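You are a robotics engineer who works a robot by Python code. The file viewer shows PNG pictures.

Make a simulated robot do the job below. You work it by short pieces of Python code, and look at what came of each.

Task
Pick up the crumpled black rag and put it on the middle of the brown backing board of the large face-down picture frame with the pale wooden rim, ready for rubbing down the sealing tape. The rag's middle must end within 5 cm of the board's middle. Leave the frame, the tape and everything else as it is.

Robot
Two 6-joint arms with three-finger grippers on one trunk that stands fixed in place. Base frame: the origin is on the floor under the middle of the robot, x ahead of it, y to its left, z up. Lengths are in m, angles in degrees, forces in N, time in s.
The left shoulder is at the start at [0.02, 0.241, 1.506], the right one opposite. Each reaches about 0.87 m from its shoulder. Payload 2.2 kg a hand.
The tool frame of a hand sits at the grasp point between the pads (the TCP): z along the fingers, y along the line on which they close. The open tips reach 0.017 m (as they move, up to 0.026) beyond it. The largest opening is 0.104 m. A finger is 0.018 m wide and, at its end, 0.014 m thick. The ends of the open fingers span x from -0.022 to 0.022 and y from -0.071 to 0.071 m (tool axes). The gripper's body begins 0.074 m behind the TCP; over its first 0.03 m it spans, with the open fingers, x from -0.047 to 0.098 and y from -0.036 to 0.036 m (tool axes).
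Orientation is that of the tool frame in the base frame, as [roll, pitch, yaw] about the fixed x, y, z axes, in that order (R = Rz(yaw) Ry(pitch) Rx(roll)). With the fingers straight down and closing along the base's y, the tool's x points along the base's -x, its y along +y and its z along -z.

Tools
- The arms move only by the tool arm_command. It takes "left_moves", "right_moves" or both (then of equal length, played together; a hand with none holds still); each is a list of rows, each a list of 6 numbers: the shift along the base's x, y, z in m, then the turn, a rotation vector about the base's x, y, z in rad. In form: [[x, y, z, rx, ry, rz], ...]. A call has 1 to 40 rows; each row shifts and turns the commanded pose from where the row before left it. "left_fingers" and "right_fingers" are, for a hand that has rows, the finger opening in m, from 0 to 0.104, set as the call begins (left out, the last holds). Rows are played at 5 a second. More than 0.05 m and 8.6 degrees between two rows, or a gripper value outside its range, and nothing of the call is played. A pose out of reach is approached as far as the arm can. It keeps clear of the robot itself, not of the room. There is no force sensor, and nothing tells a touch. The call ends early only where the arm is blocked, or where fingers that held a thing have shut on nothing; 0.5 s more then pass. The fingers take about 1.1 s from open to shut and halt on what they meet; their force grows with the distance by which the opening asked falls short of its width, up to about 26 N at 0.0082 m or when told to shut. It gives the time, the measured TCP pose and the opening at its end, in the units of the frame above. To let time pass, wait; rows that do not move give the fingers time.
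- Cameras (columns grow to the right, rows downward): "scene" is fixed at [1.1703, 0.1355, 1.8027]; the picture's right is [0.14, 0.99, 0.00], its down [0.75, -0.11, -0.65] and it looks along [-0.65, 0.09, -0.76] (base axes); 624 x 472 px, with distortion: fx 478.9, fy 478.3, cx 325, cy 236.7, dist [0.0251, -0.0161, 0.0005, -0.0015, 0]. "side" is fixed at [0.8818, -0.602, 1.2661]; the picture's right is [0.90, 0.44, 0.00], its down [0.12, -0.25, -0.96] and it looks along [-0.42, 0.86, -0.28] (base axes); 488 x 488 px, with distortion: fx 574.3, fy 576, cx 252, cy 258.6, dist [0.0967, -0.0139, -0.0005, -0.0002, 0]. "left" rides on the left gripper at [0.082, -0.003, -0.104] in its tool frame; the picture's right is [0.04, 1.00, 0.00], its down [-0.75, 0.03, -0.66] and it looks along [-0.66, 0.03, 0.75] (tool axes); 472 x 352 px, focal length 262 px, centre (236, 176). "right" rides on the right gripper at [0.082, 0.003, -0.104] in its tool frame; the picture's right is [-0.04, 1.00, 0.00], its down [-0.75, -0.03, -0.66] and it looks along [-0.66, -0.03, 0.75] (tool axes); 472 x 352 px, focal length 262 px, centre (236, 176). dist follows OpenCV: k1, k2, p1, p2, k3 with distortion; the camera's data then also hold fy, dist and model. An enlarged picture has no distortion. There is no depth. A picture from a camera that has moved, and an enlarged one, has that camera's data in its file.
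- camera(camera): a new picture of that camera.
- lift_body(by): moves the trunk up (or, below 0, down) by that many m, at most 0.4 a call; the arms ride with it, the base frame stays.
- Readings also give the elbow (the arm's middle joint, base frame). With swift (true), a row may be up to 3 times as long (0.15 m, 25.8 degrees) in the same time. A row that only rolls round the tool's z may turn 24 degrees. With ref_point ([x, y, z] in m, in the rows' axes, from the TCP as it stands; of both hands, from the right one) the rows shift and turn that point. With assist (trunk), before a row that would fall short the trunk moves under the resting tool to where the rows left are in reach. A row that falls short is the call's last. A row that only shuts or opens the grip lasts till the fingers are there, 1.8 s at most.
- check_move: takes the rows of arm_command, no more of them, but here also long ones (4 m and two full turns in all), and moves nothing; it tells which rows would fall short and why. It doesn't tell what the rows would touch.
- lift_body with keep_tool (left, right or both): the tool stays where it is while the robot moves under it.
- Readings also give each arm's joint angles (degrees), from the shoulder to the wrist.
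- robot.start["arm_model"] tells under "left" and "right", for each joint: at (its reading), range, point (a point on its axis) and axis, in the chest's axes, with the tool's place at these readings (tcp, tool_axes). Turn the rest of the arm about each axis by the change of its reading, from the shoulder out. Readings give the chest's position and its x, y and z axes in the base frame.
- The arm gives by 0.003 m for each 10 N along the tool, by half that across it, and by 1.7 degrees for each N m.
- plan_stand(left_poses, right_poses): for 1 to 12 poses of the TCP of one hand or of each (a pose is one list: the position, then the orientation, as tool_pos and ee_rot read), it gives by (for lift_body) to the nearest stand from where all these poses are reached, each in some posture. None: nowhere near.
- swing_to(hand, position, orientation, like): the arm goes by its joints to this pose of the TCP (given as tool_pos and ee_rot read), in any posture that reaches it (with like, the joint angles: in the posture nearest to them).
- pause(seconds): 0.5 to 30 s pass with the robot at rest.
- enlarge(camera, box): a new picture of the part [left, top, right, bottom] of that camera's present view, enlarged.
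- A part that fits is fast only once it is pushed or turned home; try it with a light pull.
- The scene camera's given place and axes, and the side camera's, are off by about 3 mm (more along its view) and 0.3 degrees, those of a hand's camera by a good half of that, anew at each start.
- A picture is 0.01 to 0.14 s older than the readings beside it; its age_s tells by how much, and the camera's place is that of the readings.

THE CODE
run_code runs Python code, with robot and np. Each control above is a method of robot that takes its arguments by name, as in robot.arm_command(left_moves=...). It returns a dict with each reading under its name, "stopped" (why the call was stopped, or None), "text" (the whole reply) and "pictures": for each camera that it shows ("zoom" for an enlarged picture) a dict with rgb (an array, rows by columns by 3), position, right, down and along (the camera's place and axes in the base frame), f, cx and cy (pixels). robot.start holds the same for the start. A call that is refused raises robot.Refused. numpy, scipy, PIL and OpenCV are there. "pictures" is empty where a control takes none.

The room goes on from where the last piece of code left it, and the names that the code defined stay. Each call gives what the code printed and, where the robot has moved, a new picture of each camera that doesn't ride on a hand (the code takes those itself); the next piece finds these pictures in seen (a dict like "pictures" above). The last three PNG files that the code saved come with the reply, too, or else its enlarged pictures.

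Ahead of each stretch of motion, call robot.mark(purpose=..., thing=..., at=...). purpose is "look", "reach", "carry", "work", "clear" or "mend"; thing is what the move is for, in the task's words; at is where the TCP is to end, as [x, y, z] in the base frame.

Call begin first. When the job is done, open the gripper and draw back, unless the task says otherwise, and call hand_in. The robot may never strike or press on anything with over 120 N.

Request:
begin()

```text
The code runs in /workdir/runs/start0.
time_s: 0.0
left_tool_pos: [0.3865, 0.4554, 1.0389]
left_ee_rot: [-180.0, 0.0, -180.0]
left_opening: 0.1039
left_joint angles: [3.7, 37.6, 0.0, 94.2, 37.8, -97.0, 2.6]
left_elbow: [0.0637, 0.4517, 1.236]
right_tool_pos: [0.5153, -0.2413, 1.1173]
right_ee_rot: [-180.0, 0.0, -180.0]
right_opening: 0.1039
right_joint angles: [29.5, 0.0, 0.0, 85.8, 0.0, -115.2, 0.0]
right_elbow: [0.2163, -0.2422, 1.2225]
trunk travel left (down, up): [-0.698, 0.044]
chest position: [-0.0006, -0.0003, 1.5054]
chest axes: [[1.0, 0.0, -0.0008], [0.0, 1.0, -0.0001], [0.0008, 0.0001, 1.0]]
at 0 s; pictures: scene, side
```

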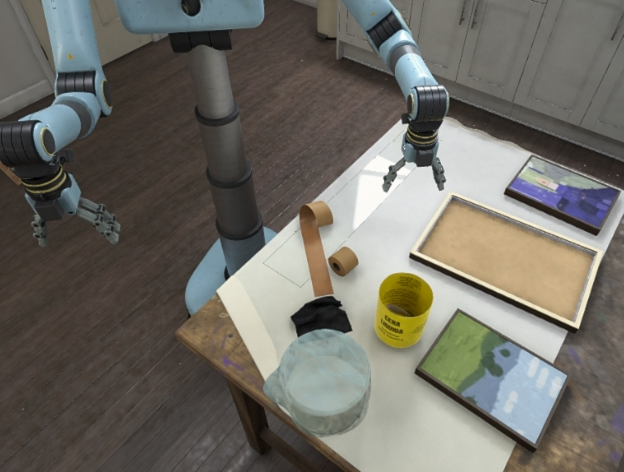

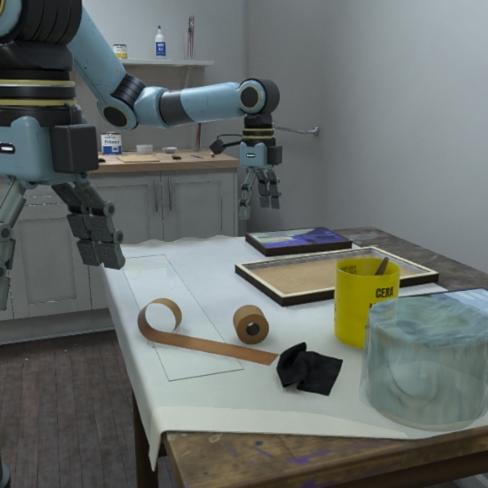

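```python
print(robot.start.keys())
for k,v in robot.start['pictures'].items():
    print(k,{a:b for a,b in v.items() if a!='rgb'})
print(robot.start['arm_model'])
z1=robot.enlarge(camera='scene',box=[260,260,400,380])
z2=robot.enlarge(camera='side',box=[250,310,390,430])
z3=robot.enlarge(camera='scene',box=[390,170,624,350])
for z in (z1,z2,z3):
    print({a:b for a,b in z['pictures']['zoom'].items() if a!='rgb'}, z['pictures']['zoom']['rgb'].shape)
```

```text
dict_keys(['stopped', 'text', 'time_s', 'left_tool_pos', 'left_ee_rot', 'left_opening', 'left_joint angles', 'left_elbow', 'right_tool_pos', 'right_ee_rot', 'right_opening', 'right_joint angles', 'right_elbow', 'trunk travel left (down, up)', 'chest position', 'chest axes', 'pictures', 'arm_model'])
scene {'position': array([1.1703, 0.1355, 1.8027]), 'right': array([0.1438, 0.9896, 0.    ]), 'down': array([ 0.7502, -0.109 , -0.6522]), 'along': array([-0.6454,  0.0938, -0.7581]), 'f': 478.9, 'cx': 325.0, 'cy': 236.7, 'fy': 478.3, 'dist': array([ 0.0251, -0.0161,  0.0005, -0.0015,  0.    ]), 'model': 'radial', 'age_s': 0.04}
right {'position': array([ 0.4346, -0.2374,  1.2202]), 'right': array([3.940e-02, 9.992e-01, 5.000e-04]), 'down': array([ 0.754 , -0.03  ,  0.6561]), 'along': array([ 0.6557, -0.0254, -0.7546]), 'f': 261.6, 'cx': 236.0, 'cy': 176.0, 'age_s': 0.027}
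left {'position': array([0.3052, 0.453 , 1.1421]), 'right': array([-4.100e-02,  9.992e-01,  1.000e-04]), 'down': array([0.754 , 0.0309, 0.6561]), 'along': array([ 0.6556,  0.027 , -0.7547]), 'f': 261.6, 'cx': 236.0, 'cy': 176.0, 'age_s': 0.046}
side {'position': array([ 0.8818, -0.602 ,  1.2661]), 'right': array([0.9002, 0.4356, 0.    ]), 'down': array([ 0.1213, -0.2508, -0.9604]), 'along': array([-0.4183,  0.8645, -0.2786]), 'f': 574.3, 'cx': 252.0, 'cy': 258.6, 'fy': 576.0, 'dist': array([ 0.0967, -0.0139, -0.0005, -0.0002,  0.    ]), 'model': 'radial', 'age_s': 0.032}
{'left': {'at': [3.7, 37.59, 0.0, 94.21, 37.82, -97.01, 2.59], 'range': [[-66.0, 170.0], [-23.0, 147.0], [0.0, 0.0], [2.0, 144.0], [-164.0, 164.0], [-115.0, 115.0], [-172.0, 172.0]], 'point': [[0.0195, 0.17, 0.0003], [0.0195, 0.241, 0.0003], [0.0248, 0.3038, -0.0811], [0.0675, 0.4504, -0.2691], [0.1718, 0.4643, -0.2805], [0.3854, 0.4547, -0.2541], [0.3854, 0.4547, -0.3091]], 'axis': [[0.0, -1.0, -0.0001], [0.9979, 0.0, 0.0649], [0.0, 0.0, 0.0], [0.0396, -0.7923, -0.6088], [-0.9914, 0.0448, -0.1227], [-0.0451, -0.999, -0.0003], [-0.0008, -0.0002, 1.0]], 'slides': [False, False, False, False, False, False, False], 'tcp': [0.3855, 0.4547, -0.4662], 'tool_axes': [[-1.0, -0.0001, -0.0008], [-0.0001, 1.0, 0.0002], [0.0008, 0.0002, -1.0]]}, 'right': {'at': [29.46, 0.0, 0.0, 85.76, 0.0, -115.17, 0.0], 'range': [[-66.0, 170.0], [-23.0, 147.0], [0.0, 0.0], [2.0, 144.0], [-164.0, 164.0], [-115.0, 115.0], [-172.0, 172.0]], 'point': [[0.0195, -0.1704, 0.0002], [0.0195, -0.2414, 0.0002], [0.0702, -0.2414, -0.0894], [0.2149, -0.2414, -0.2836], [0.3196, -0.2414, -0.2679], [0.5144, -0.2414, -0.176], [0.5145, -0.2414, -0.231]], 'axis': [[0.0, -1.0, -0.0001], [-0.8705, 0.0001, -0.4922], [0.0, 0.0, 0.0], [0.0, -1.0, -0.0001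], [0.9045, -0.0001, 0.4264], [0.0, -1.0, -0.0001], [0.0013, 0.0001, -1.0]], 'slides': [False, False, False, False, False, False, False], 'tcp': [0.5147, -0.2414, -0.3882], 'tool_axes': [[-1.0, 0.0, -0.0013], [0.0, 1.0, 0.0001], [0.0013, 0.0001, -1.0]]}}
{'position': array([1.1703, 0.1355, 1.8027]), 'right': array([0.1438, 0.9896, 0.    ]), 'down': array([ 0.7502, -0.109 , -0.6522]), 'along': array([-0.6454,  0.0938, -0.7581]), 'f': 1883.1, 'cx': 292.0, 'cy': -91.8, 'age_s': 0.04} (471, 624, 3)
{'position': array([ 0.8818, -0.602 ,  1.2661]), 'right': array([0.9002, 0.4356, 0.    ]), 'down': array([ 0.1213, -0.2508, -0.9604]), 'along': array([-0.4183,  0.8645, -0.2786]), 'f': 2013.7, 'cx': 7.0, 'cy': -142.6, 'age_s': 0.032} (488, 488, 3)
{'position': array([1.1703, 0.1355, 1.8027]), 'right': array([0.1438, 0.9896, 0.    ]), 'down': array([ 0.7502, -0.109 , -0.6522]), 'along': array([-0.6454,  0.0938, -0.7581]), 'f': 1253.4, 'cx': -162.6, 'cy': 174.7, 'age_s': 0.04} (471, 624, 3)
at 0 s; pictures: 002_zoom.png, 003_zoom.png, 004_zoom.png
```

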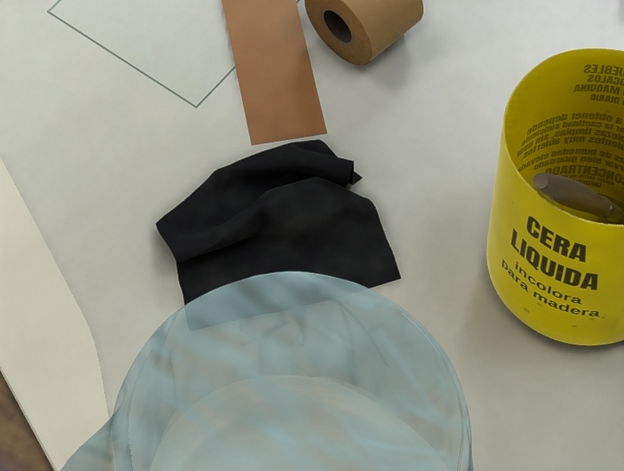

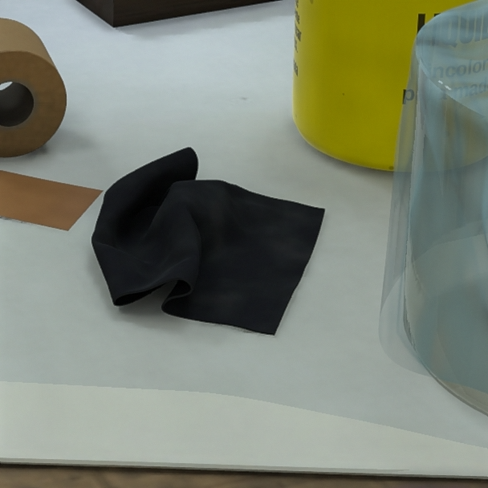

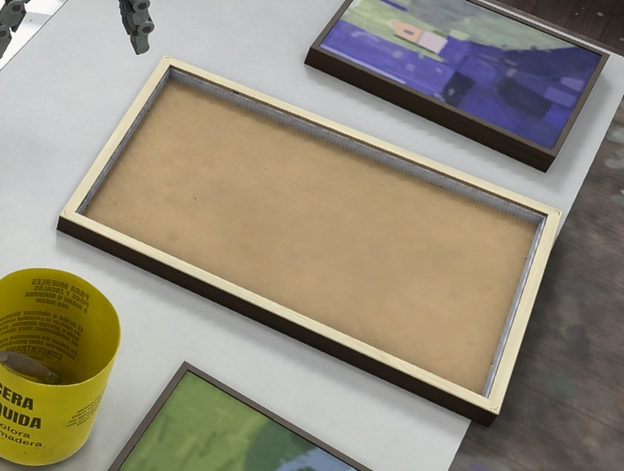

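```python
from PIL import Image
import cv2
def ray(p,u,v):
    if 'dist' in p:
        K=np.array([[p['f'],0,p['cx']],[0,p['fy'],p['cy']],[0,0,1]])
        x,y=cv2.undistortPoints(np.array([[[u,v]]],float),K,np.array(p['dist'])).ravel()
    else:
        x=(u-p['cx'])/p['f'];y=(v-p['cy'])/p['f']
    d=p['along']+x*p['right']+y*p['down']
    return np.array(p['position']),d/np.linalg.norm(d)
def tri(*obs):
    A=np.zeros((3,3));b=np.zeros(3);rs=[]
    for p,u,v in obs:
        o,d=ray(p,u,v);M=np.eye(3)-np.outer(d,d);A+=M;b+=M@o;rs.append((o,M))
    X=np.linalg.solve(A,b)
    return X.round(4),[round(float(np.linalg.norm(M@(X-o))),4) for o,M in rs]
def onz(p,u,v,z):
    o,d=ray(p,u,v);return (o+d*(z-o[2])/d[2]).round(4)
def proj(p,X):
    d=np.array(X)-p['position'];c=np.array([d@p['right'],d@p['down'],d@p['along']])
    if 'dist' in p:
        K=np.array([[p['f'],0,p['cx']],[0,p['fy'],p['cy']],[0,0,1]])
        return cv2.projectPoints(c[None],np.zeros(3),np.zeros(3),K,np.array(p['dist']))[0].ravel()
    return np.array([p['cx']+p['f']*c[0]/c[2],p['cy']+p['f']*c[1]/c[2]])
Z1,Z2,Z3=[z['pictures']['zoom'] for z in (z1,z2,z3)]
print('rag corner far',tri((Z1,401,279),(Z2,325,208)))
print('rag corner near',tri((Z1,190,330),(Z2,275,334)))
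print('tape corner',tri((Z1,327,133),(Z2,103,190)),tri((Z1,251,145),(Z2,68,230)))
Z4=robot.enlarge(camera='side',box=[225,200,455,330])['pictures']['zoom']
Z5=robot.enlarge(camera='side',box=[266,325,352,411])['pictures']['zoom']
Z6=robot.enlarge(camera='scene',box=[274,280,378,358])['pictures']['zoom']
def gam(im,g=0.45): return (255*(im/255.)**g).astype(np.uint8)
Image.fromarray(Z4['rgb']).resize((976,976),Image.BICUBIC).save('a.png')
Image.fromarray(gam(Z5['rgb'])).save('b.png')
Image.fromarray(gam(Z6['rgb'])).save('c.png')
print(Z4['rgb'].shape)
```

```text
rag corner far (array([0.6298, 0.2785, 0.8246]), [0.0005, 0.0005])
rag corner near (array([0.6456, 0.1526, 0.824 ]), [0.0004, 0.0004])
tape corner (array([0.5224, 0.2516, 0.8237]), [0.0001, 0.0001]) (array([0.5246, 0.2037, 0.8238]), [0.0, 0.0])
(488, 488, 3)
at 0 s; pictures: a.png, b.png, c.png
```

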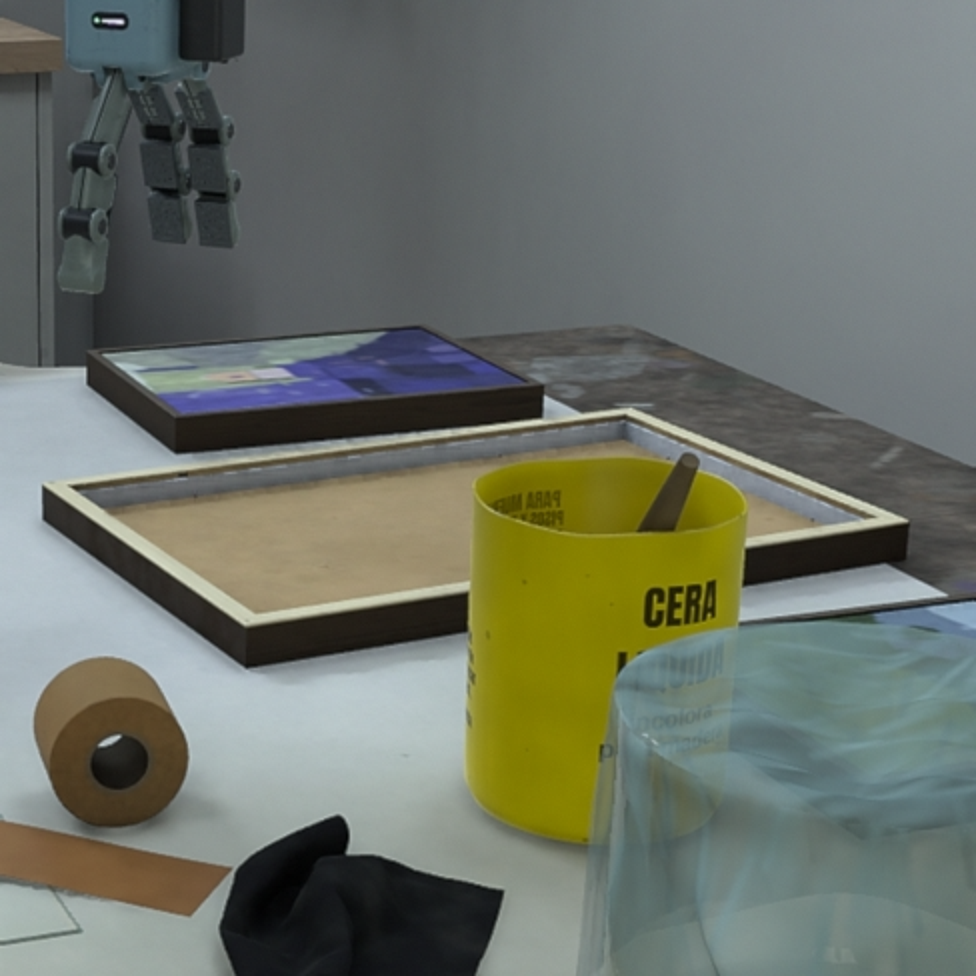

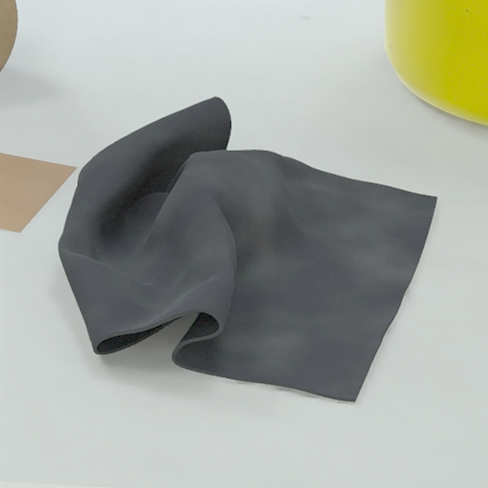

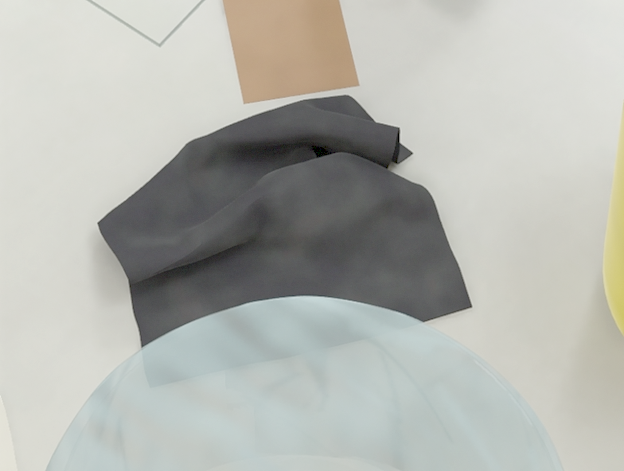

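```python
C=[]
for a,b in [((58,216),(246,626)),((166,56),(43,483)),((561,210),(629,408)),((498,414),(908,520))]:
    X,e=tri((Z3,*a),(Z4,b[0]/2,b[1]/2));print(X,e);C.append(X)
C=np.array(C);print('centre',C.mean(0))
print('board far corner',tri((Z3,536,227),(Z4,624/2,439/2)))
print('rag pts')
print(tri((Z6,98,223),(Z5,97,352)))
print(tri((Z6,131,282),(Z5,216,322)))
print(tri((Z6,399,128),(Z5,218,98)))
print(tri((Z6,340,153),(Z5,195,153)))
print(tri((Z6,425,187),(Z5,270,151)))
print(tri((Z6,190,142),(Z5,59,247)))
print(tri((Z6,262,185),(Z5,205,195)))
S=robot.start['pictures']['scene'];D=robot.start['pictures']['side']
# ortho views
def ortho(p,z,x0=0.3,x1=1.0,y0=-0.05,y1=0.95,s=1000):
    xs=np.arange(x0,x1,1/s);ys=np.arange(y0,y1,1/s)
    X,Y=np.meshgrid(xs,ys,indexing='ij');P=np.stack([X,Y,np.full_like(X,z)],-1)-p['position']
    c=np.stack([P@p['right'],P@p['down'],P@p['along']],-1)
    x=c[...,0]/c[...,2];y=c[...,1]/c[...,2]
    if 'dist' in p:
        k1,k2,p1,p2,k3=p['dist'];r=x*x+y*y;g=1+k1*r+k2*r*r
        x,y=x*g+2*p1*x*y+p2*(r+2*x*x),y*g+p1*(r+2*y*y)+2*p2*x*y
    u=p['cx']+p['f']*x;v=p['cy']+p.get('fy',p['f'])*y
    im=cv2.remap(p['rgb'],u.astype(np.float32),v.astype(np.float32),cv2.INTER_CUBIC).copy()
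    for xx in np.arange(np.ceil(x0*10)/10,x1,0.1):
        cv2.line(im,(0,int((xx-x0)*s)),(im.shape[1],int((xx-x0)*s)),(255,0,0),1);cv2.putText(im,'%.1f'%xx,(0,int((xx-x0)*s)),0,0.4,(255,0,0))
    for yy in np.arange(np.ceil(y0*10)/10,y1,0.1):
        cv2.line(im,(int((yy-y0)*s),0),(int((yy-y0)*s),im.shape[0]),(255,0,0),1);cv2.putText(im,'%.1f'%yy,(int((yy-y0)*s),12),0,0.4,(255,0,0))
    return im
Image.fromarray(ortho(S,0.823)).save('a.png')
L=robot.camera(camera='left')['pictures']['left']
Image.fromarray(L['rgb']).resize((944,704),Image.BICUBIC).save('b.png')
Z7=robot.enlarge(camera='side',box=[320,250,488,440])['pictures']['zoom']
Z8=robot.enlarge(camera='scene',box=[240,260,460,450])['pictures']['zoom']
im=np.zeros((488,488+624,3),np.uint8);im[:,:488]=Z7['rgb'];im[:Z8['rgb'].shape[0],488:]=Z8['rgb']
Image.fromarray(im).save('c.png')
```

```text
[0.4403 0.4595 0.8476] [0.0004, 0.0004]
[0.2368 0.6347 0.8469] [0.0014, 0.0014]
[0.5058 0.9482 0.8496] [0.0001, 0.0001]
[0.7088 0.7783 0.8488] [0.0006, 0.0006]
centre [0.472925 0.705175 0.848225]
board far corner (array([0.51  , 0.9266, 0.8338]), [0.0013, 0.0013])
rag pts
(array([0.5754, 0.1401, 0.828 ]), [0.0008, 0.0008])
(array([0.6075, 0.1499, 0.8387]), [0.0009, 0.0009])
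(array([0.5642, 0.2605, 0.8519]), [0.0007, 0.0007])
(array([0.5665, 0.2368, 0.8439]), [0.0002, 0.0002])
(array([0.5795, 0.2686, 0.8333]), [0.0003, 0.0003])
(array([0.5473, 0.1797, 0.8349]), [0.0003, 0.0003])
(array([0.581 , 0.2043, 0.8484]), [0.0016, 0.0016])
at 0 s; pictures: a.png, b.png, c.png
```

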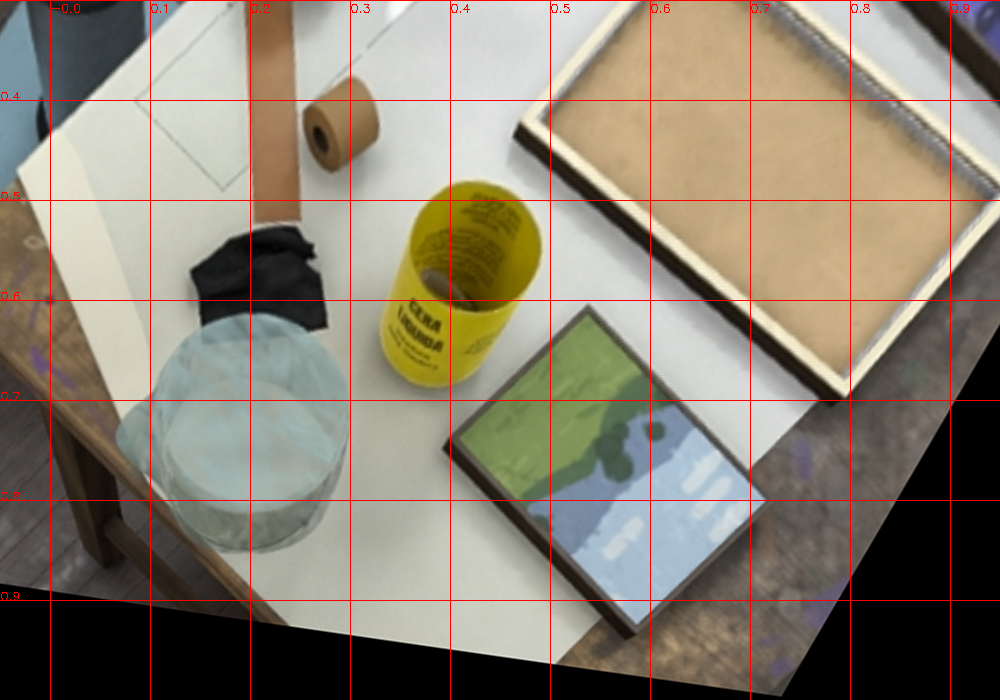

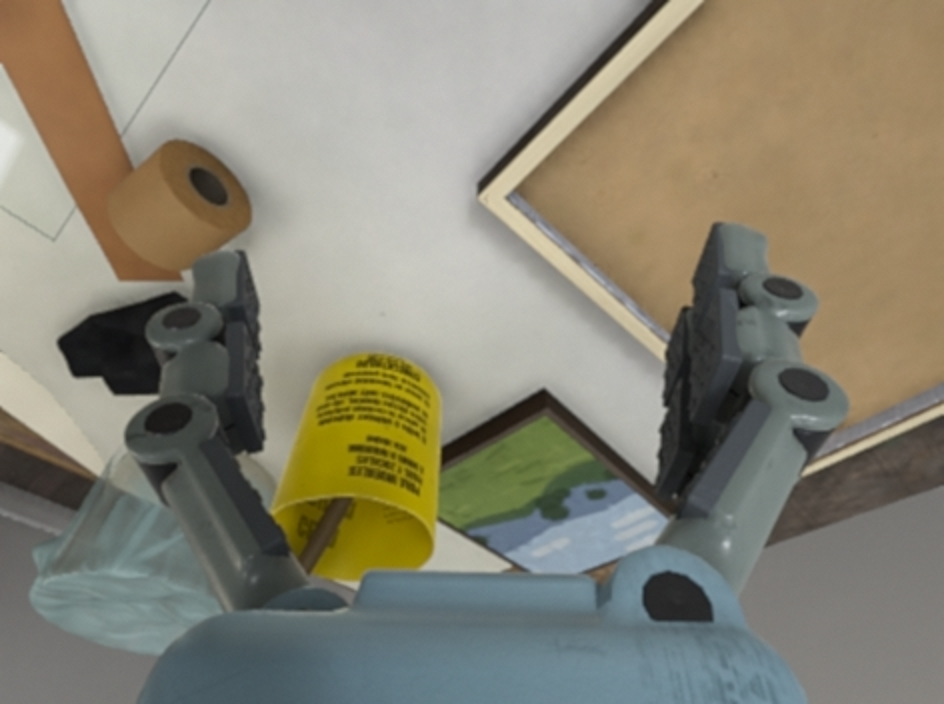

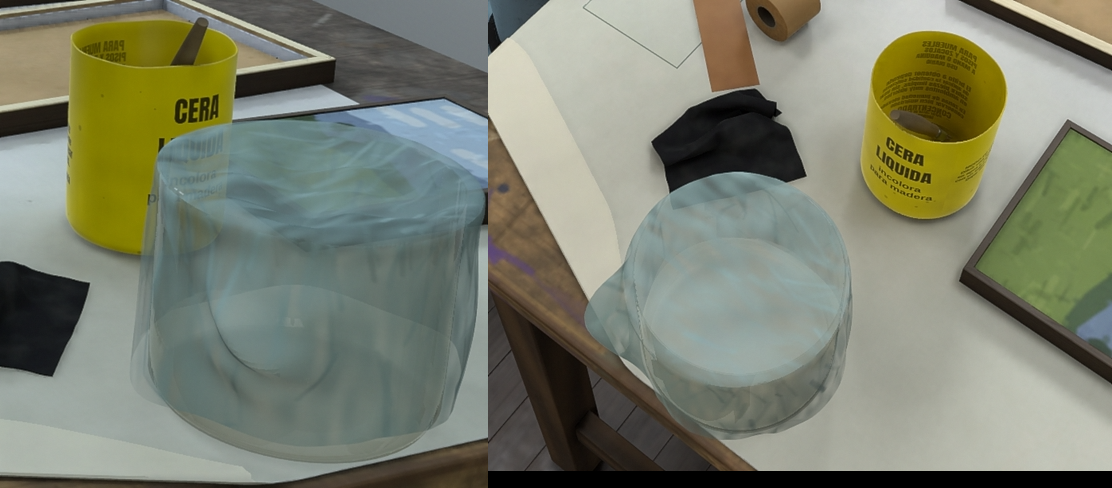

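```python
from scipy.spatial.transform import Rotation as R
from scipy.optimize import least_squares
print('stick top',tri((Z7,201,22),(Z1,541,181)))
print('can rim centre',tri((Z7,153,43),(Z8,939-488,83)))
print('tub top centre',tri((Z7,322,180),(Z8,735-488,275)))
print('roll',tri((Z4,119/2,762/2),(Z1,338,25)))
print('table corner',onz(S,177,333,0.82),onz(S,220,292,0.82))
M=robot.start['arm_model']['left']
def fk(q,dz=0):
    T=np.eye(4)
    for i in range(7):
        a=np.array(M['axis'][i]);
        if np.linalg.norm(a)<.5: continue
        Ri=R.from_rotvec(a/np.linalg.norm(a)*np.radians(q[i]-M['at'][i])).as_matrix();p=np.array(M['point'][i])
        Ti=np.eye(4);Ti[:3,:3]=Ri;Ti[:3,3]=p-Ri@p;T=T@Ti
    return T[:3,:3]@np.array(M['tcp'])+T[:3,3]+np.array([0,0,1.5054+dz]),T[:3,:3]@np.array(M['tool_axes']).T
def ik(p,Rm,dz,q0):
    idx=[0,1,3,4,5,6]
    def f(x):
        q=np.zeros(7);q[idx]=x;P,Q=fk(q,dz)
        return np.r_[(P-p)*10,R.from_matrix(Q@Rm.T).as_rotvec()]
    r=least_squares(f,np.array(q0)[idx]);q=np.zeros(7);q[idx]=r.x
    return q.round(1),round(float(np.linalg.norm(r.fun)),4)
R0=np.diag([-1.,1,-1])
def Rz(a): return R.from_euler('z',a,degrees=True).as_matrix()
def lean(az,t): # fingers lean toward azimuth az
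    return R.from_rotvec(np.radians(t)*np.array([np.sin(np.radians(az)),-np.cos(np.radians(az)),0])).as_matrix()
def eul(m): return list(R.from_matrix(m).as_euler('xyz',degrees=True))
Rg=Rz(-70)@R0
print(robot.plan_stand(left_poses=[[0.575,0.203,0.84]+eul(Rg),[0.473,0.705,0.86]+eul(Rg)])['text'])
for t in (0,10,15,20):
    Rp=lean(45,t)@Rz(-40)@R0
    print(t,Rp[:,2].round(2),robot.plan_stand(left_poses=[[0.575,0.203,0.84]+eul(Rg),[0.473,0.705,0.855]+eul(Rp)])['text'])
for dz in (-0.18,-0.22,-0.26):
    print(dz)
    print(' pre',ik(np.array([0.575,0.203,0.90-dz]),Rg,0,M['at']))
    for p,Rm in [([0.575,0.203,0.84],Rg),([0.575,0.203,0.92],Rg),([0.56,0.22,0.97],lean(10,8)@Rg),([0.49,0.39,1.0],lean(20,20)@Rg),([0.473,0.705,0.93],lean(45,15)@Rg),([0.473,0.705,0.85],lean(45,15)@Rg),([0.473,0.705,0.85],lean(45,10)@Rg)]:
        print('  ',p,ik(np.array(p),Rm,dz,M['at']))
```

```text
stick top (array([0.6797, 0.3332, 0.996 ]), [0.0007, 0.0007])
can rim centre (array([0.6352, 0.3851, 0.9623]), [0.0005, 0.0005])
tub top centre (array([0.78  , 0.1904, 0.9577]), [0.0015, 0.0015])
roll (array([0.4625, 0.2677, 0.8531]), [0.0001, 0.0001])
table corner [ 0.5741 -0.1214  0.82  ] [ 0.4742 -0.0239  0.82  ]
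by: None
0 [ 0.  0. -1.] by: None
10 [ 0.12  0.12 -0.98] by: -0.3
15 [ 0.18  0.18 -0.97] by: -0.3
20 [ 0.24  0.24 -0.94] by: -0.3
-0.18
 pre (array([  39. ,   -4.2,    0. ,   62.3,   -3.3, -101.4,  -68. ]), 0.0)
   [0.575, 0.203, 0.84] (array([ 38.9,  -3.9,   0. ,  51.8,  -3. , -90.8, -67.6]), 0.0)
   [0.575, 0.203, 0.92] (array([  39.6,   -4.3,    0. ,   65. ,   -3.4, -104.6,  -68.1]), 0.0)
   [0.56, 0.22, 0.97] (array([  34.1,   -3.7,    0. ,   83.7,   -5. , -109.9,  -70.2]), 0.0)
   [0.49, 0.39, 1.0] (array([  18.4,   26.7,    0. ,  107.5,   20.8, -106.1,  -64.9]), 0.0)
   [0.473, 0.705, 0.93] (array([ 31.5,  48.3,   0. ,  50.1,  35.3, -77.7, -98.2]), 0.0)
   [0.473, 0.705, 0.85] (array([  37.3,   42.3,    0. ,   30.6,   30.6,  -63.8, -105.4]), 0.0)
   [0.473, 0.705, 0.85] (array([  51. ,   41.1,    0. ,   10.6,   25.4,  -60. , -112.9]), 0.0239)
-0.22
 pre (array([  40.3,   -4.4,    0. ,   67.3,   -3.5, -107.7,  -68.2]), 0.0)
   [0.575, 0.203, 0.84] (array([ 38.7,  -4.1,   0. ,  59.3,  -3.2, -98.1, -67.9]), 0.0)
   [0.575, 0.203, 0.92] (array([  41.3,   -4.5,    0. ,   69.3,   -3.6, -110.7,  -68.3]), 0.0)
   [0.56, 0.22, 0.97] (array([  37. ,   -3.8,    0. ,   86.4,   -5.2, -115.6,  -70.5]), 0.0)
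   [0.49, 0.39, 1.0] (array([  22.5,   28. ,    0. ,  109.8,   23. , -111.9,  -63.9]), 0.0)
   [0.473, 0.705, 0.93] (array([ 31.6,  50.9,   0. ,  55.4,  37. , -83.1, -96.4]), 0.0)
   [0.473, 0.705, 0.85] (array([  33. ,   45.4,    0. ,   42.5,   33.2,  -71.6, -101. ]), 0.0)
   [0.473, 0.705, 0.85] (array([  42. ,   43.9,    0. ,   30.6,   29.8,  -73.3, -106.7]), 0.0)
-0.26
 pre (array([  42.4,   -4.6,    0. ,   71.1,   -3.7, -113.5,  -68.4]), 0.0)
   [0.575, 0.203, 0.84] (array([  39.6,   -4.3,    0. ,   65. ,   -3.4, -104.6,  -68.1]), 0.0)
   [0.575, 0.203, 0.92] (array([  43.6,   -4.7,    0. ,   72.5,   -3.8, -116.3,  -68.4]), 0.0)
   [0.56, 0.22, 0.97] (array([  40.5,   -3.9,    0. ,   88.3,   -5.5, -120.9,  -70.8]), 0.0)
   [0.49, 0.39, 1.0] (array([  27.2,   28.9,    0. ,  111.2,   24.9, -117.7,  -63.2]), 0.0)
   [0.473, 0.705, 0.93] (array([ 33.1,  53.1,   0. ,  59.2,  38.1, -88.1, -95.3]), 0.0)
   [0.473, 0.705, 0.85] (array([ 31.5,  48.3,   0. ,  50.1,  35.3, -77.7, -98.2]), 0.0)
   [0.473, 0.705, 0.85] (array([  39. ,   46.6,    0. ,   40.8,   32.3,  -80.6, -103.2]), 0.0)
at 0 s; pictures: scene, side
```

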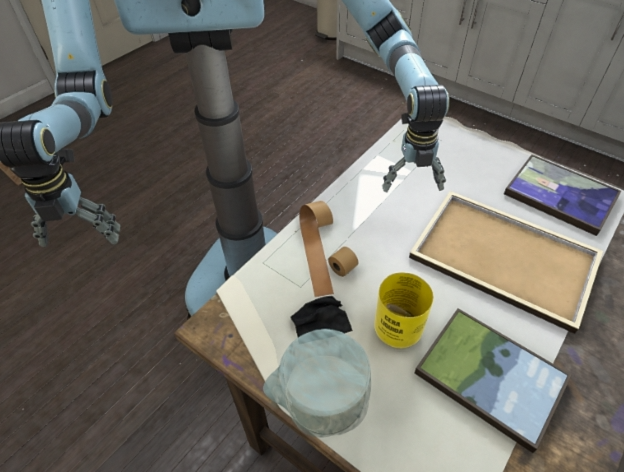

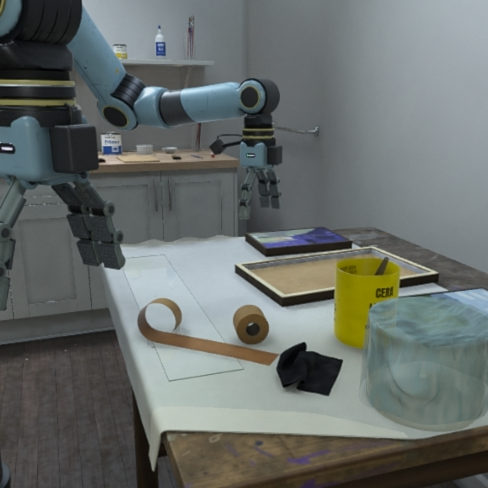

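```python
from scipy.interpolate import CubicSpline
from scipy.spatial.transform import Slerp
def rows_from(P,Rs):
    return [list(map(float,np.r_[P[i+1]-P[i],R.from_matrix(Rs[i+1]@Rs[i].T).as_rotvec()])) for i in range(len(P)-1)]
def ease(n):
    t=np.linspace(0,1,n+1);return 0.35*t+0.65*(3*t*t-2*t**3)
def line(p0,Ra,p1,Rb,n):
    s=ease(n);p0=np.array(p0);p1=np.array(p1)
    return rows_from(p0+s[:,None]*(p1-p0),Slerp([0,1],R.from_matrix([Ra,Rb]))(np.clip(s,0,1)).as_matrix())
p0=np.array(robot.start['left_tool_pos'])
pre=np.array([0.575,0.204,1.115])
rows=line(p0,R0,pre,Rg,12)
print(np.abs(np.array(rows)).max(0))
print(robot.check_move(left_moves=rows)['text'])
```

```text
[0.02067173 0.02756962 0.00834546 0.         0.         0.13398028]
every row is in reach
at 0 s; pictures: scene, side
```

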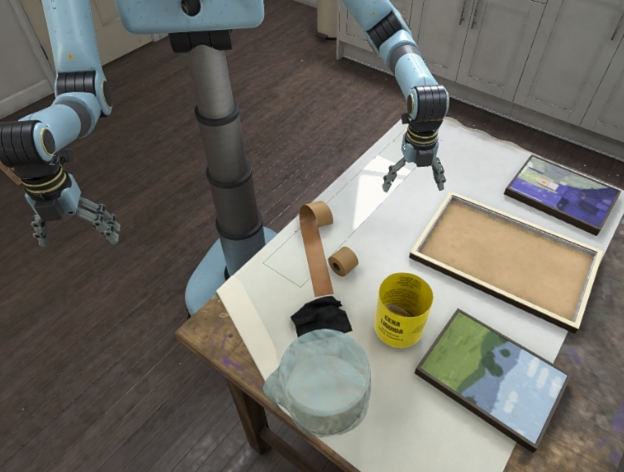

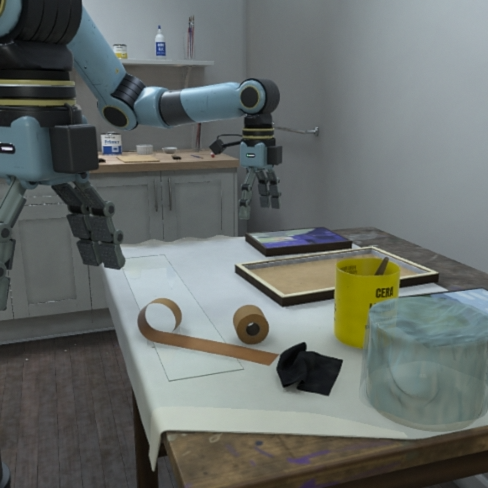

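```python
robot.mark(purpose='reach',thing='crumpled black rag',at=[0.575,0.204,0.851])
r=robot.arm_command(left_moves=rows,left_fingers=0.076)
print(r['text'])
L=robot.camera(camera='left')['pictures']['left']
Image.fromarray(L['rgb']).resize((944,704),Image.BICUBIC).save('b.png')
```

```text
time_s: 2.9
left_tool_pos: [0.5756, 0.2026, 1.1148]
left_ee_rot: [179.8, -0.1, 110.0]
left_opening: 0.0761
left_joint angles: [39.8, -4.5, 0.0, 67.3, -3.7, -107.1, -68.3]
left_elbow: [0.2644, 0.2145, 1.2629]
right_tool_pos: [0.5153, -0.2412, 1.1172]
right_ee_rot: [-180.0, 0.0, -180.0]
right_opening: 0.1039
right_joint angles: [29.5, -0.1, 0.0, 85.8, -0.1, -115.2, 0.0]
right_elbow: [0.2163, -0.2422, 1.2225]
left joints allow a turn about the tool's z of: [100.0, -240.0]
trunk travel left (down, up): [-0.698, 0.044]
chest position: [-0.0004, -0.0006, 1.5054]
chest axes: [[1.0, 0.0, -0.0009], [0.0, 1.0, 0.0], [0.0009, 0.0, 1.0]]
at 3 s; pictures: scene, side, b.png
```

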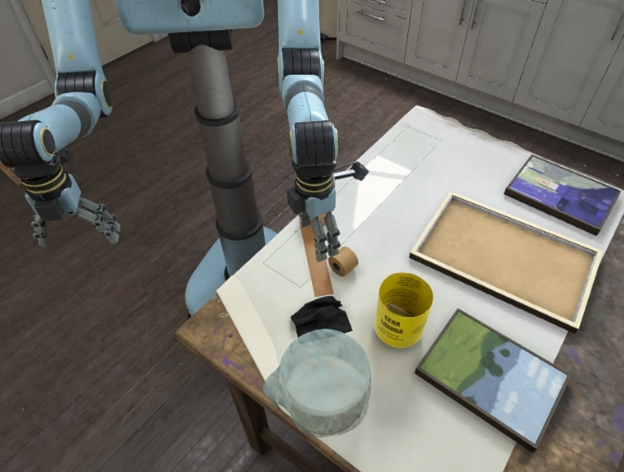

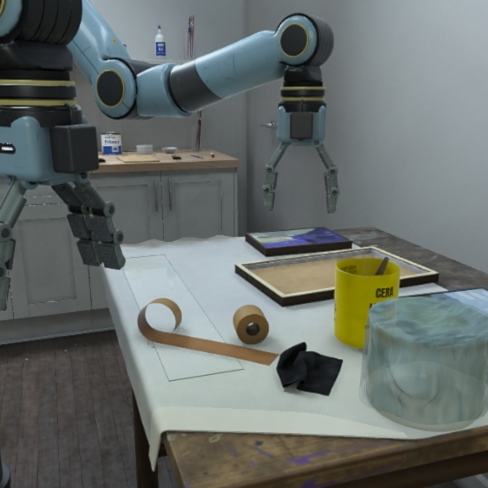

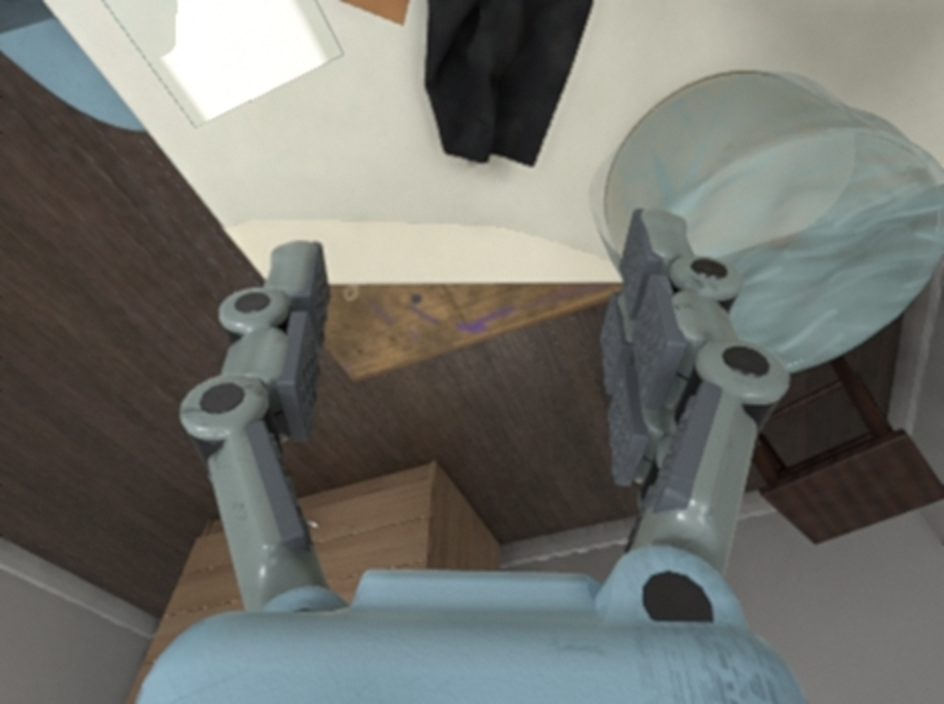

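```python
r=robot.lift_body(by=-0.2)
print(r['text'])
L2=robot.camera(camera='left')['pictures']['left']
im=np.array(Image.fromarray(gam(L2['rgb'],0.6)).resize((944,704),Image.BICUBIC))
c=np.array([0.575,0.204,0.826])
for sx,sy in [(0,0),(0.009,-0.038),(-0.009,-0.038),(0.009,-0.054),(-0.009,-0.054),(0.022,0.038),(-0.022,0.038),(0.022,0.054),(-0.022,0.054)]:
    u=proj(L2,c+Rg[:,0]*sx+Rg[:,1]*sy)*2;cv2.circle(im,(int(u[0]),int(u[1])),4,(255,0,0),-1)
Image.fromarray(im).save('b.png')
```

```text
time_s: 5.9
left_tool_pos: [0.5748, 0.2024, 0.9162]
left_ee_rot: [179.9, 0.0, 110.1]
left_opening: 0.0761
left_joint angles: [40.1, -4.5, 0.0, 69.1, -3.7, -108.0, -68.3]
left_elbow: [0.2636, 0.2129, 1.0569]
right_tool_pos: [0.5154, -0.2405, 0.9118]
right_ee_rot: [-180.0, -0.1, -180.0]
right_opening: 0.1039
right_joint angles: [29.6, 0.0, 0.0, 86.6, 0.0, -115.1, 0.0]
right_elbow: [0.2154, -0.2409, 1.0206]
trunk travel left (down, up): [-0.498, 0.244]
chest position: [0.005, -0.0003, 1.3062]
chest axes: [[0.9998, 0.0, -0.0204], [0.0, 1.0, 0.0], [0.0204, 0.0, 0.9998]]
at 6 s; pictures: scene, side, b.png
```

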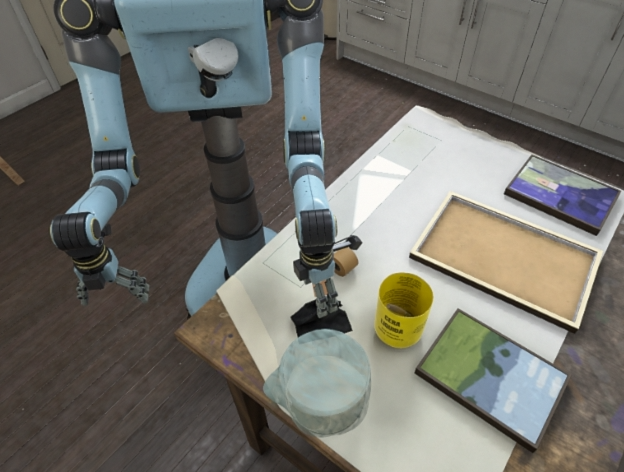

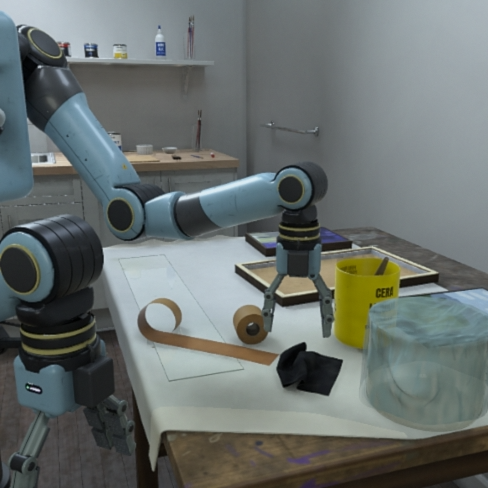

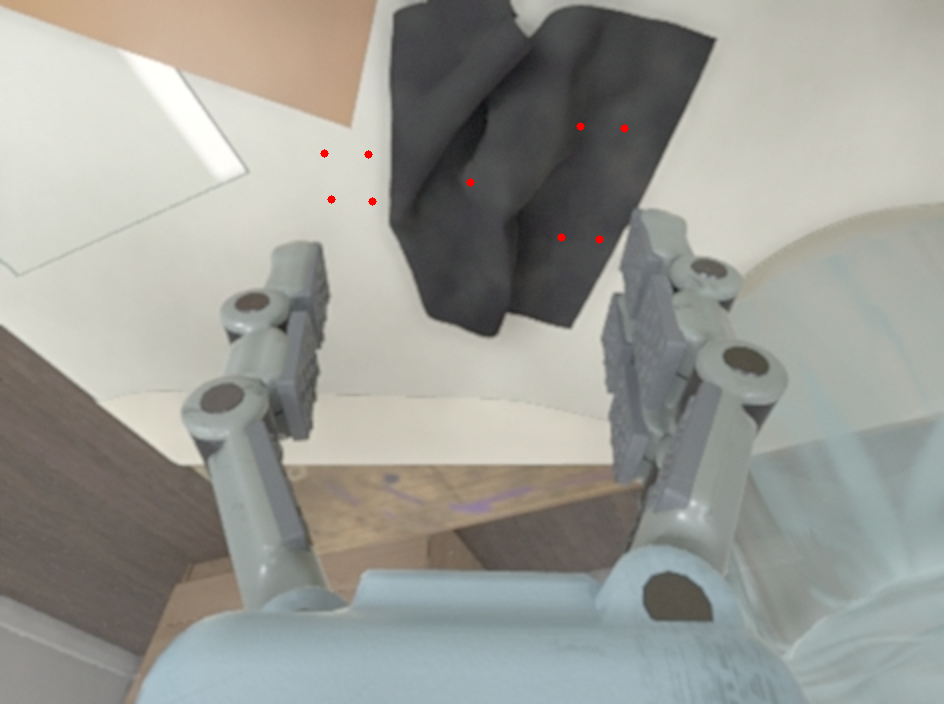

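```python
print(tri((L2,351/2,127/2),(Z2,68,230)),tri((L2,351/2,127/2),(Z1,251,145)),tri((L2,351/2,127/2),(L,404/2,24/2)))
print(tri((L2,716/2,38/2),(Z2,325,208)),tri((L2,571/2,327/2),(Z2,275,334)),tri((L2,571/2,327/2),(L,534/2,166/2)))
Zs=robot.enlarge(camera='side',box=[240,280,360,400])['pictures']['zoom']
print(proj(Zs,r['left_tool_pos']),proj(Zs,np.array(r['left_tool_pos'])-[0,0,0.022]))
```

```text
(array([0.5259, 0.2049, 0.8231]), [0.0018, 0.0018]) (array([0.5268, 0.2049, 0.8251]), [0.0017, 0.0017]) (array([0.5282, 0.2057, 0.8235]), [0.0005, 0.0005])
(array([0.6297, 0.2782, 0.8252]), [0.0002, 0.0002]) (array([0.646 , 0.1548, 0.8228]), [0.0007, 0.0007]) (array([0.6493, 0.1522, 0.8181]), [0.0003, 0.0003])
[236.99763774 161.46110341] [235.75322053 213.21247592]
at 6 s; pictures: 025_zoom.png
```

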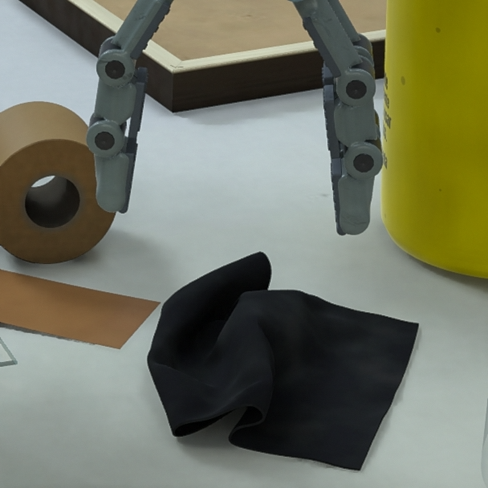

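```python
def pose(r): return np.array(r['left_tool_pos']),R.from_euler('xyz',r['left_ee_rot'],degrees=True).as_matrix()
p,Rm=pose(r)
g=np.array([0.579,0.207,0.8515])
robot.mark(purpose='reach',thing='crumpled black rag',at=list(map(float,g)))
r=robot.arm_command(left_moves=line(p,Rg,g,Rg,4))
print(r['stopped'],r['left_tool_pos'])
if not r['stopped']:
    r=robot.arm_command(left_moves=[[0]*6],left_fingers=0.0)
print(r['text'])
L3=robot.camera(camera='left')['pictures']['left']
Image.fromarray(gam(L3['rgb'],0.6)).resize((944,704),Image.BICUBIC).save('b.png')
Zs=robot.enlarge(camera='side',box=[240,300,360,420])['pictures']['zoom']
Image.fromarray(gam(Zs['rgb'],0.6)).save('c.png')
```

```text
None [0.5784, 0.2087, 0.8506]
time_s: 9.0
left_tool_pos: [0.5789, 0.209, 0.8511]
left_ee_rot: [-179.9, 0.0, 110.1]
left_opening: 0.0045
left_joint angles: [39.5, -3.5, 0.0, 58.4, -2.8, -97.0, -68.1]
left_elbow: [0.2643, 0.2191, 1.0565]
right_tool_pos: [0.515, -0.2405, 0.9103]
right_ee_rot: [179.9, -0.1, -180.0]
right_opening: 0.1039
right_joint angles: [29.5, 0.0, 0.0, 86.5, 0.0, -115.0, 0.0]
right_elbow: [0.2154, -0.2409, 1.0206]
left joints allow a turn about the tool's z of: [100.0, -240.0]
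trunk travel left (down, up): [-0.498, 0.244]
chest position: [0.0052, -0.0002, 1.3062]
chest axes: [[0.9998, 0.0, -0.0206], [0.0, 1.0, 0.0], [0.0206, 0.0, 0.9998]]
at 9 s; pictures: scene, side, b.png, c.png
```

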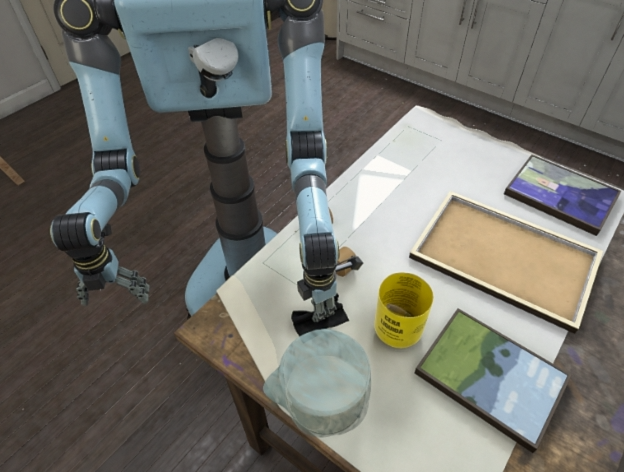

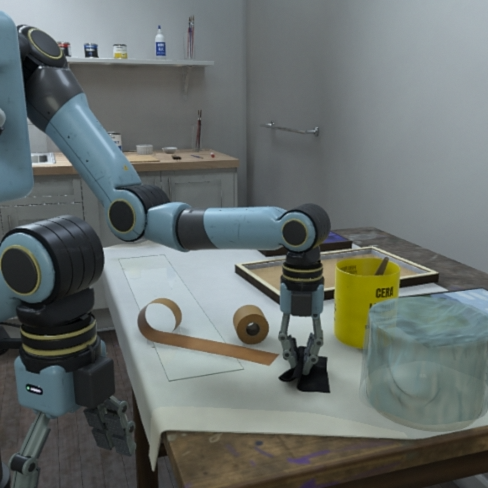

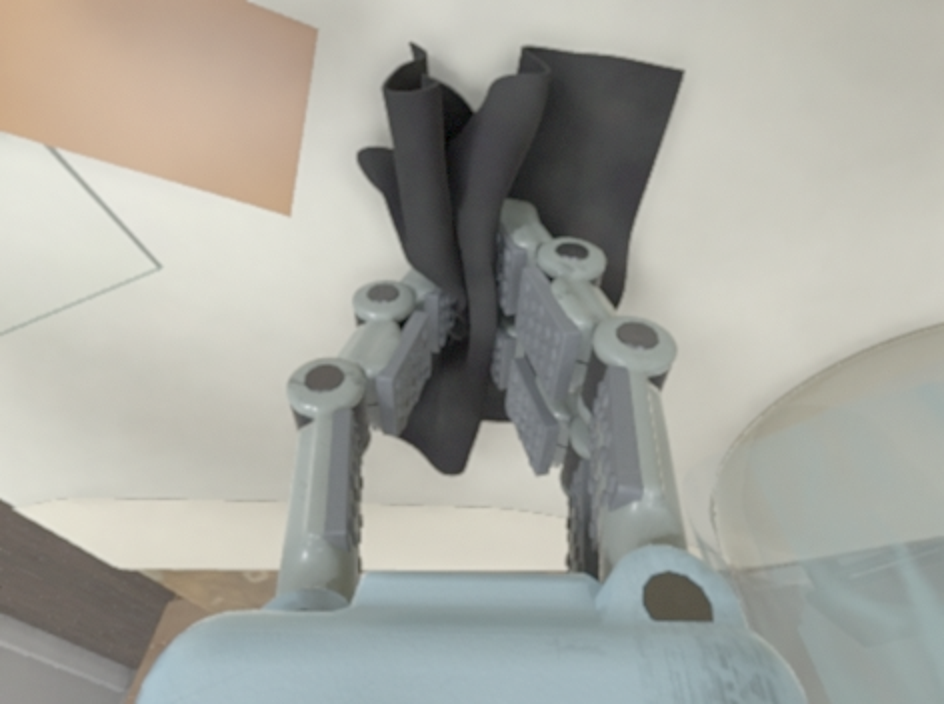

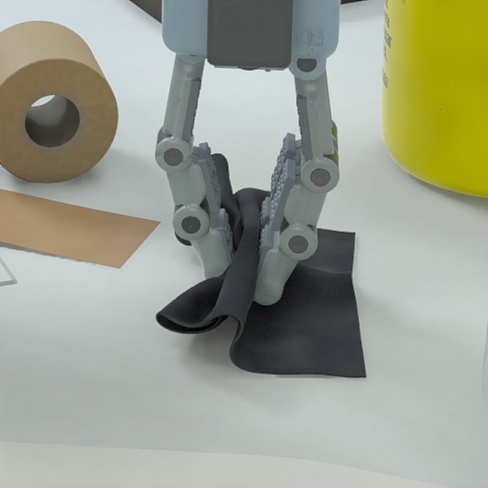

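```python
from scipy.interpolate import PchipInterpolator
def spline(W,RW,n):
    W=np.array(W,float);d=np.r_[0,np.cumsum(np.linalg.norm(np.diff(W,axis=0),axis=1))];d/=d[-1]
    s=np.clip(ease(n),0,1)
    P=PchipInterpolator(d,W)(s)
    rv=PchipInterpolator(d,[R.from_matrix(m@RW[0].T).as_rotvec() for m in RW])(s)
    return P,[R.from_rotvec(v).as_matrix()@RW[0] for v in rv]
Rp=lean(45,14)@Rg
W=[g+[0,0.0016,0],[0.573,0.212,0.92],[0.535,0.255,0.985],[0.49,0.39,0.998],[0.476,0.56,0.985],[0.468,0.70,0.925]]
RW=[Rg,lean(5,5)@Rg,lean(10,17)@Rg,lean(20,22)@Rg,lean(35,18)@Rg,Rp]
P,Rs=spline(W,RW,21)
rows=rows_from(P,Rs)
print(np.linalg.norm(np.array(rows)[:,:3],axis=1).max())
print(np.min(np.linalg.norm(P[:,:2]-[0.635,0.385],axis=1)))
print(robot.check_move(left_moves=rows+[[0,0,-0.035,0,0,0]]*2)['text'])
print([ik(P[i],Rs[i],-0.2,M['at'])[0][5] for i in range(len(P))])
# board level
print(tri((Z3,171,78),(Z4,78/2,512/2)))
for uv in [(171,78),(536,227)]: print(onz(Z3,*uv,0.833))
print('board edge from side',onz(Z4,110/2,508/2,0.833),onz(Z4,624/2,439/2,0.833))
```

```text
0.04125707307885792
0.1413497470039321
every row is in reach
[np.float64(-96.0), np.float64(-98.3), np.float64(-101.1), np.float64(-104.0), np.float64(-106.7), np.float64(-109.3), np.float64(-111.0), np.float64(-111.8), np.float64(-111.8), np.float64(-110.5), np.float64(-107.6), np.float64(-104.0), np.float64(-100.7), np.float64(-97.8), np.float64(-95.3), np.float64(-92.9), np.float64(-90.6), np.float64(-88.4), np.float64(-86.3), np.float64(-84.4), np.float64(-82.6), np.float64(-81.1)]
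(array([0.2579, 0.637 , 0.8319]), [0.0003, 0.0003])
[0.2592 0.6364 0.833 ]
[0.511  0.9268 0.833 ]
board edge from side [0.2724 0.6498 0.833 ] [0.5076 0.9316 0.833 ]
at 10 s; pictures: scene, side
```

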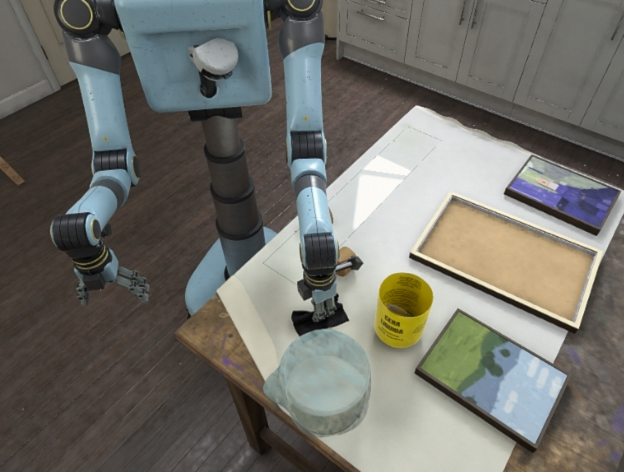

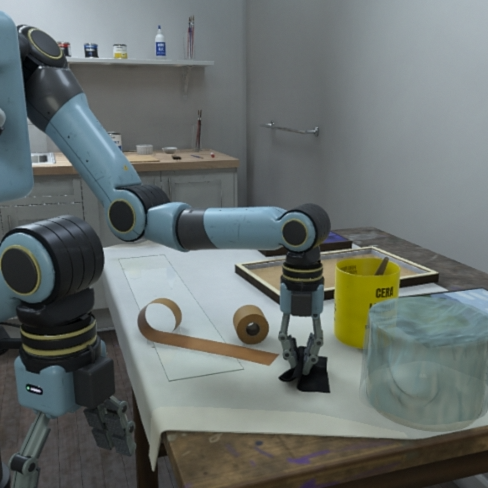

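```python
robot.mark(purpose='carry',thing='crumpled black rag',at=[0.467,0.70,0.865])
r=robot.arm_command(left_moves=rows)
print(r['text'])
L4=robot.camera(camera='left')['pictures']['left']
Image.fromarray(gam(L4['rgb'],0.7)).resize((944,704),Image.BICUBIC).save('a.png')
Za=robot.enlarge(camera='side',box=[260,190,410,340])['pictures']['zoom']
Zb=robot.enlarge(camera='scene',box=[390,170,624,350])['pictures']['zoom']
Image.fromarray(Za['rgb']).save('b.png');Image.fromarray(Zb['rgb']).save('c.png')
mid=np.array([0.473,0.705,0.833]);print(proj(Za,mid),proj(Zb,mid),proj(L4,mid)*2)
```

```text
time_s: 14.4
left_tool_pos: [0.4676, 0.6999, 0.9233]
left_ee_rot: [167.3, -5.8, 110.4]
left_opening: 0.0045
left_joint angles: [29.3, 50.6, 0.0, 55.7, 38.5, -81.2, -96.0]
left_elbow: [0.156, 0.5067, 1.1293]
right_tool_pos: [0.5149, -0.2403, 0.9103]
right_ee_rot: [179.9, -0.1, -180.0]
right_opening: 0.1039
right_joint angles: [29.5, 0.0, 0.0, 86.5, 0.0, -115.0, 0.0]
right_elbow: [0.2154, -0.2409, 1.0206]
left joints allow a turn about the tool's z of: [70.0, -260.0]
trunk travel left (down, up): [-0.498, 0.244]
chest position: [0.0051, 0.0001, 1.3062]
chest axes: [[0.9998, 0.0, -0.0206], [0.0, 1.0, -0.0002], [0.0206, 0.0002, 0.9998]]
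[240.35635061 273.92733106] [306.24675054 222.51348666] [434.77668013 201.12641887]
at 15 s; pictures: scene, side, a.png, b.png, c.png
```

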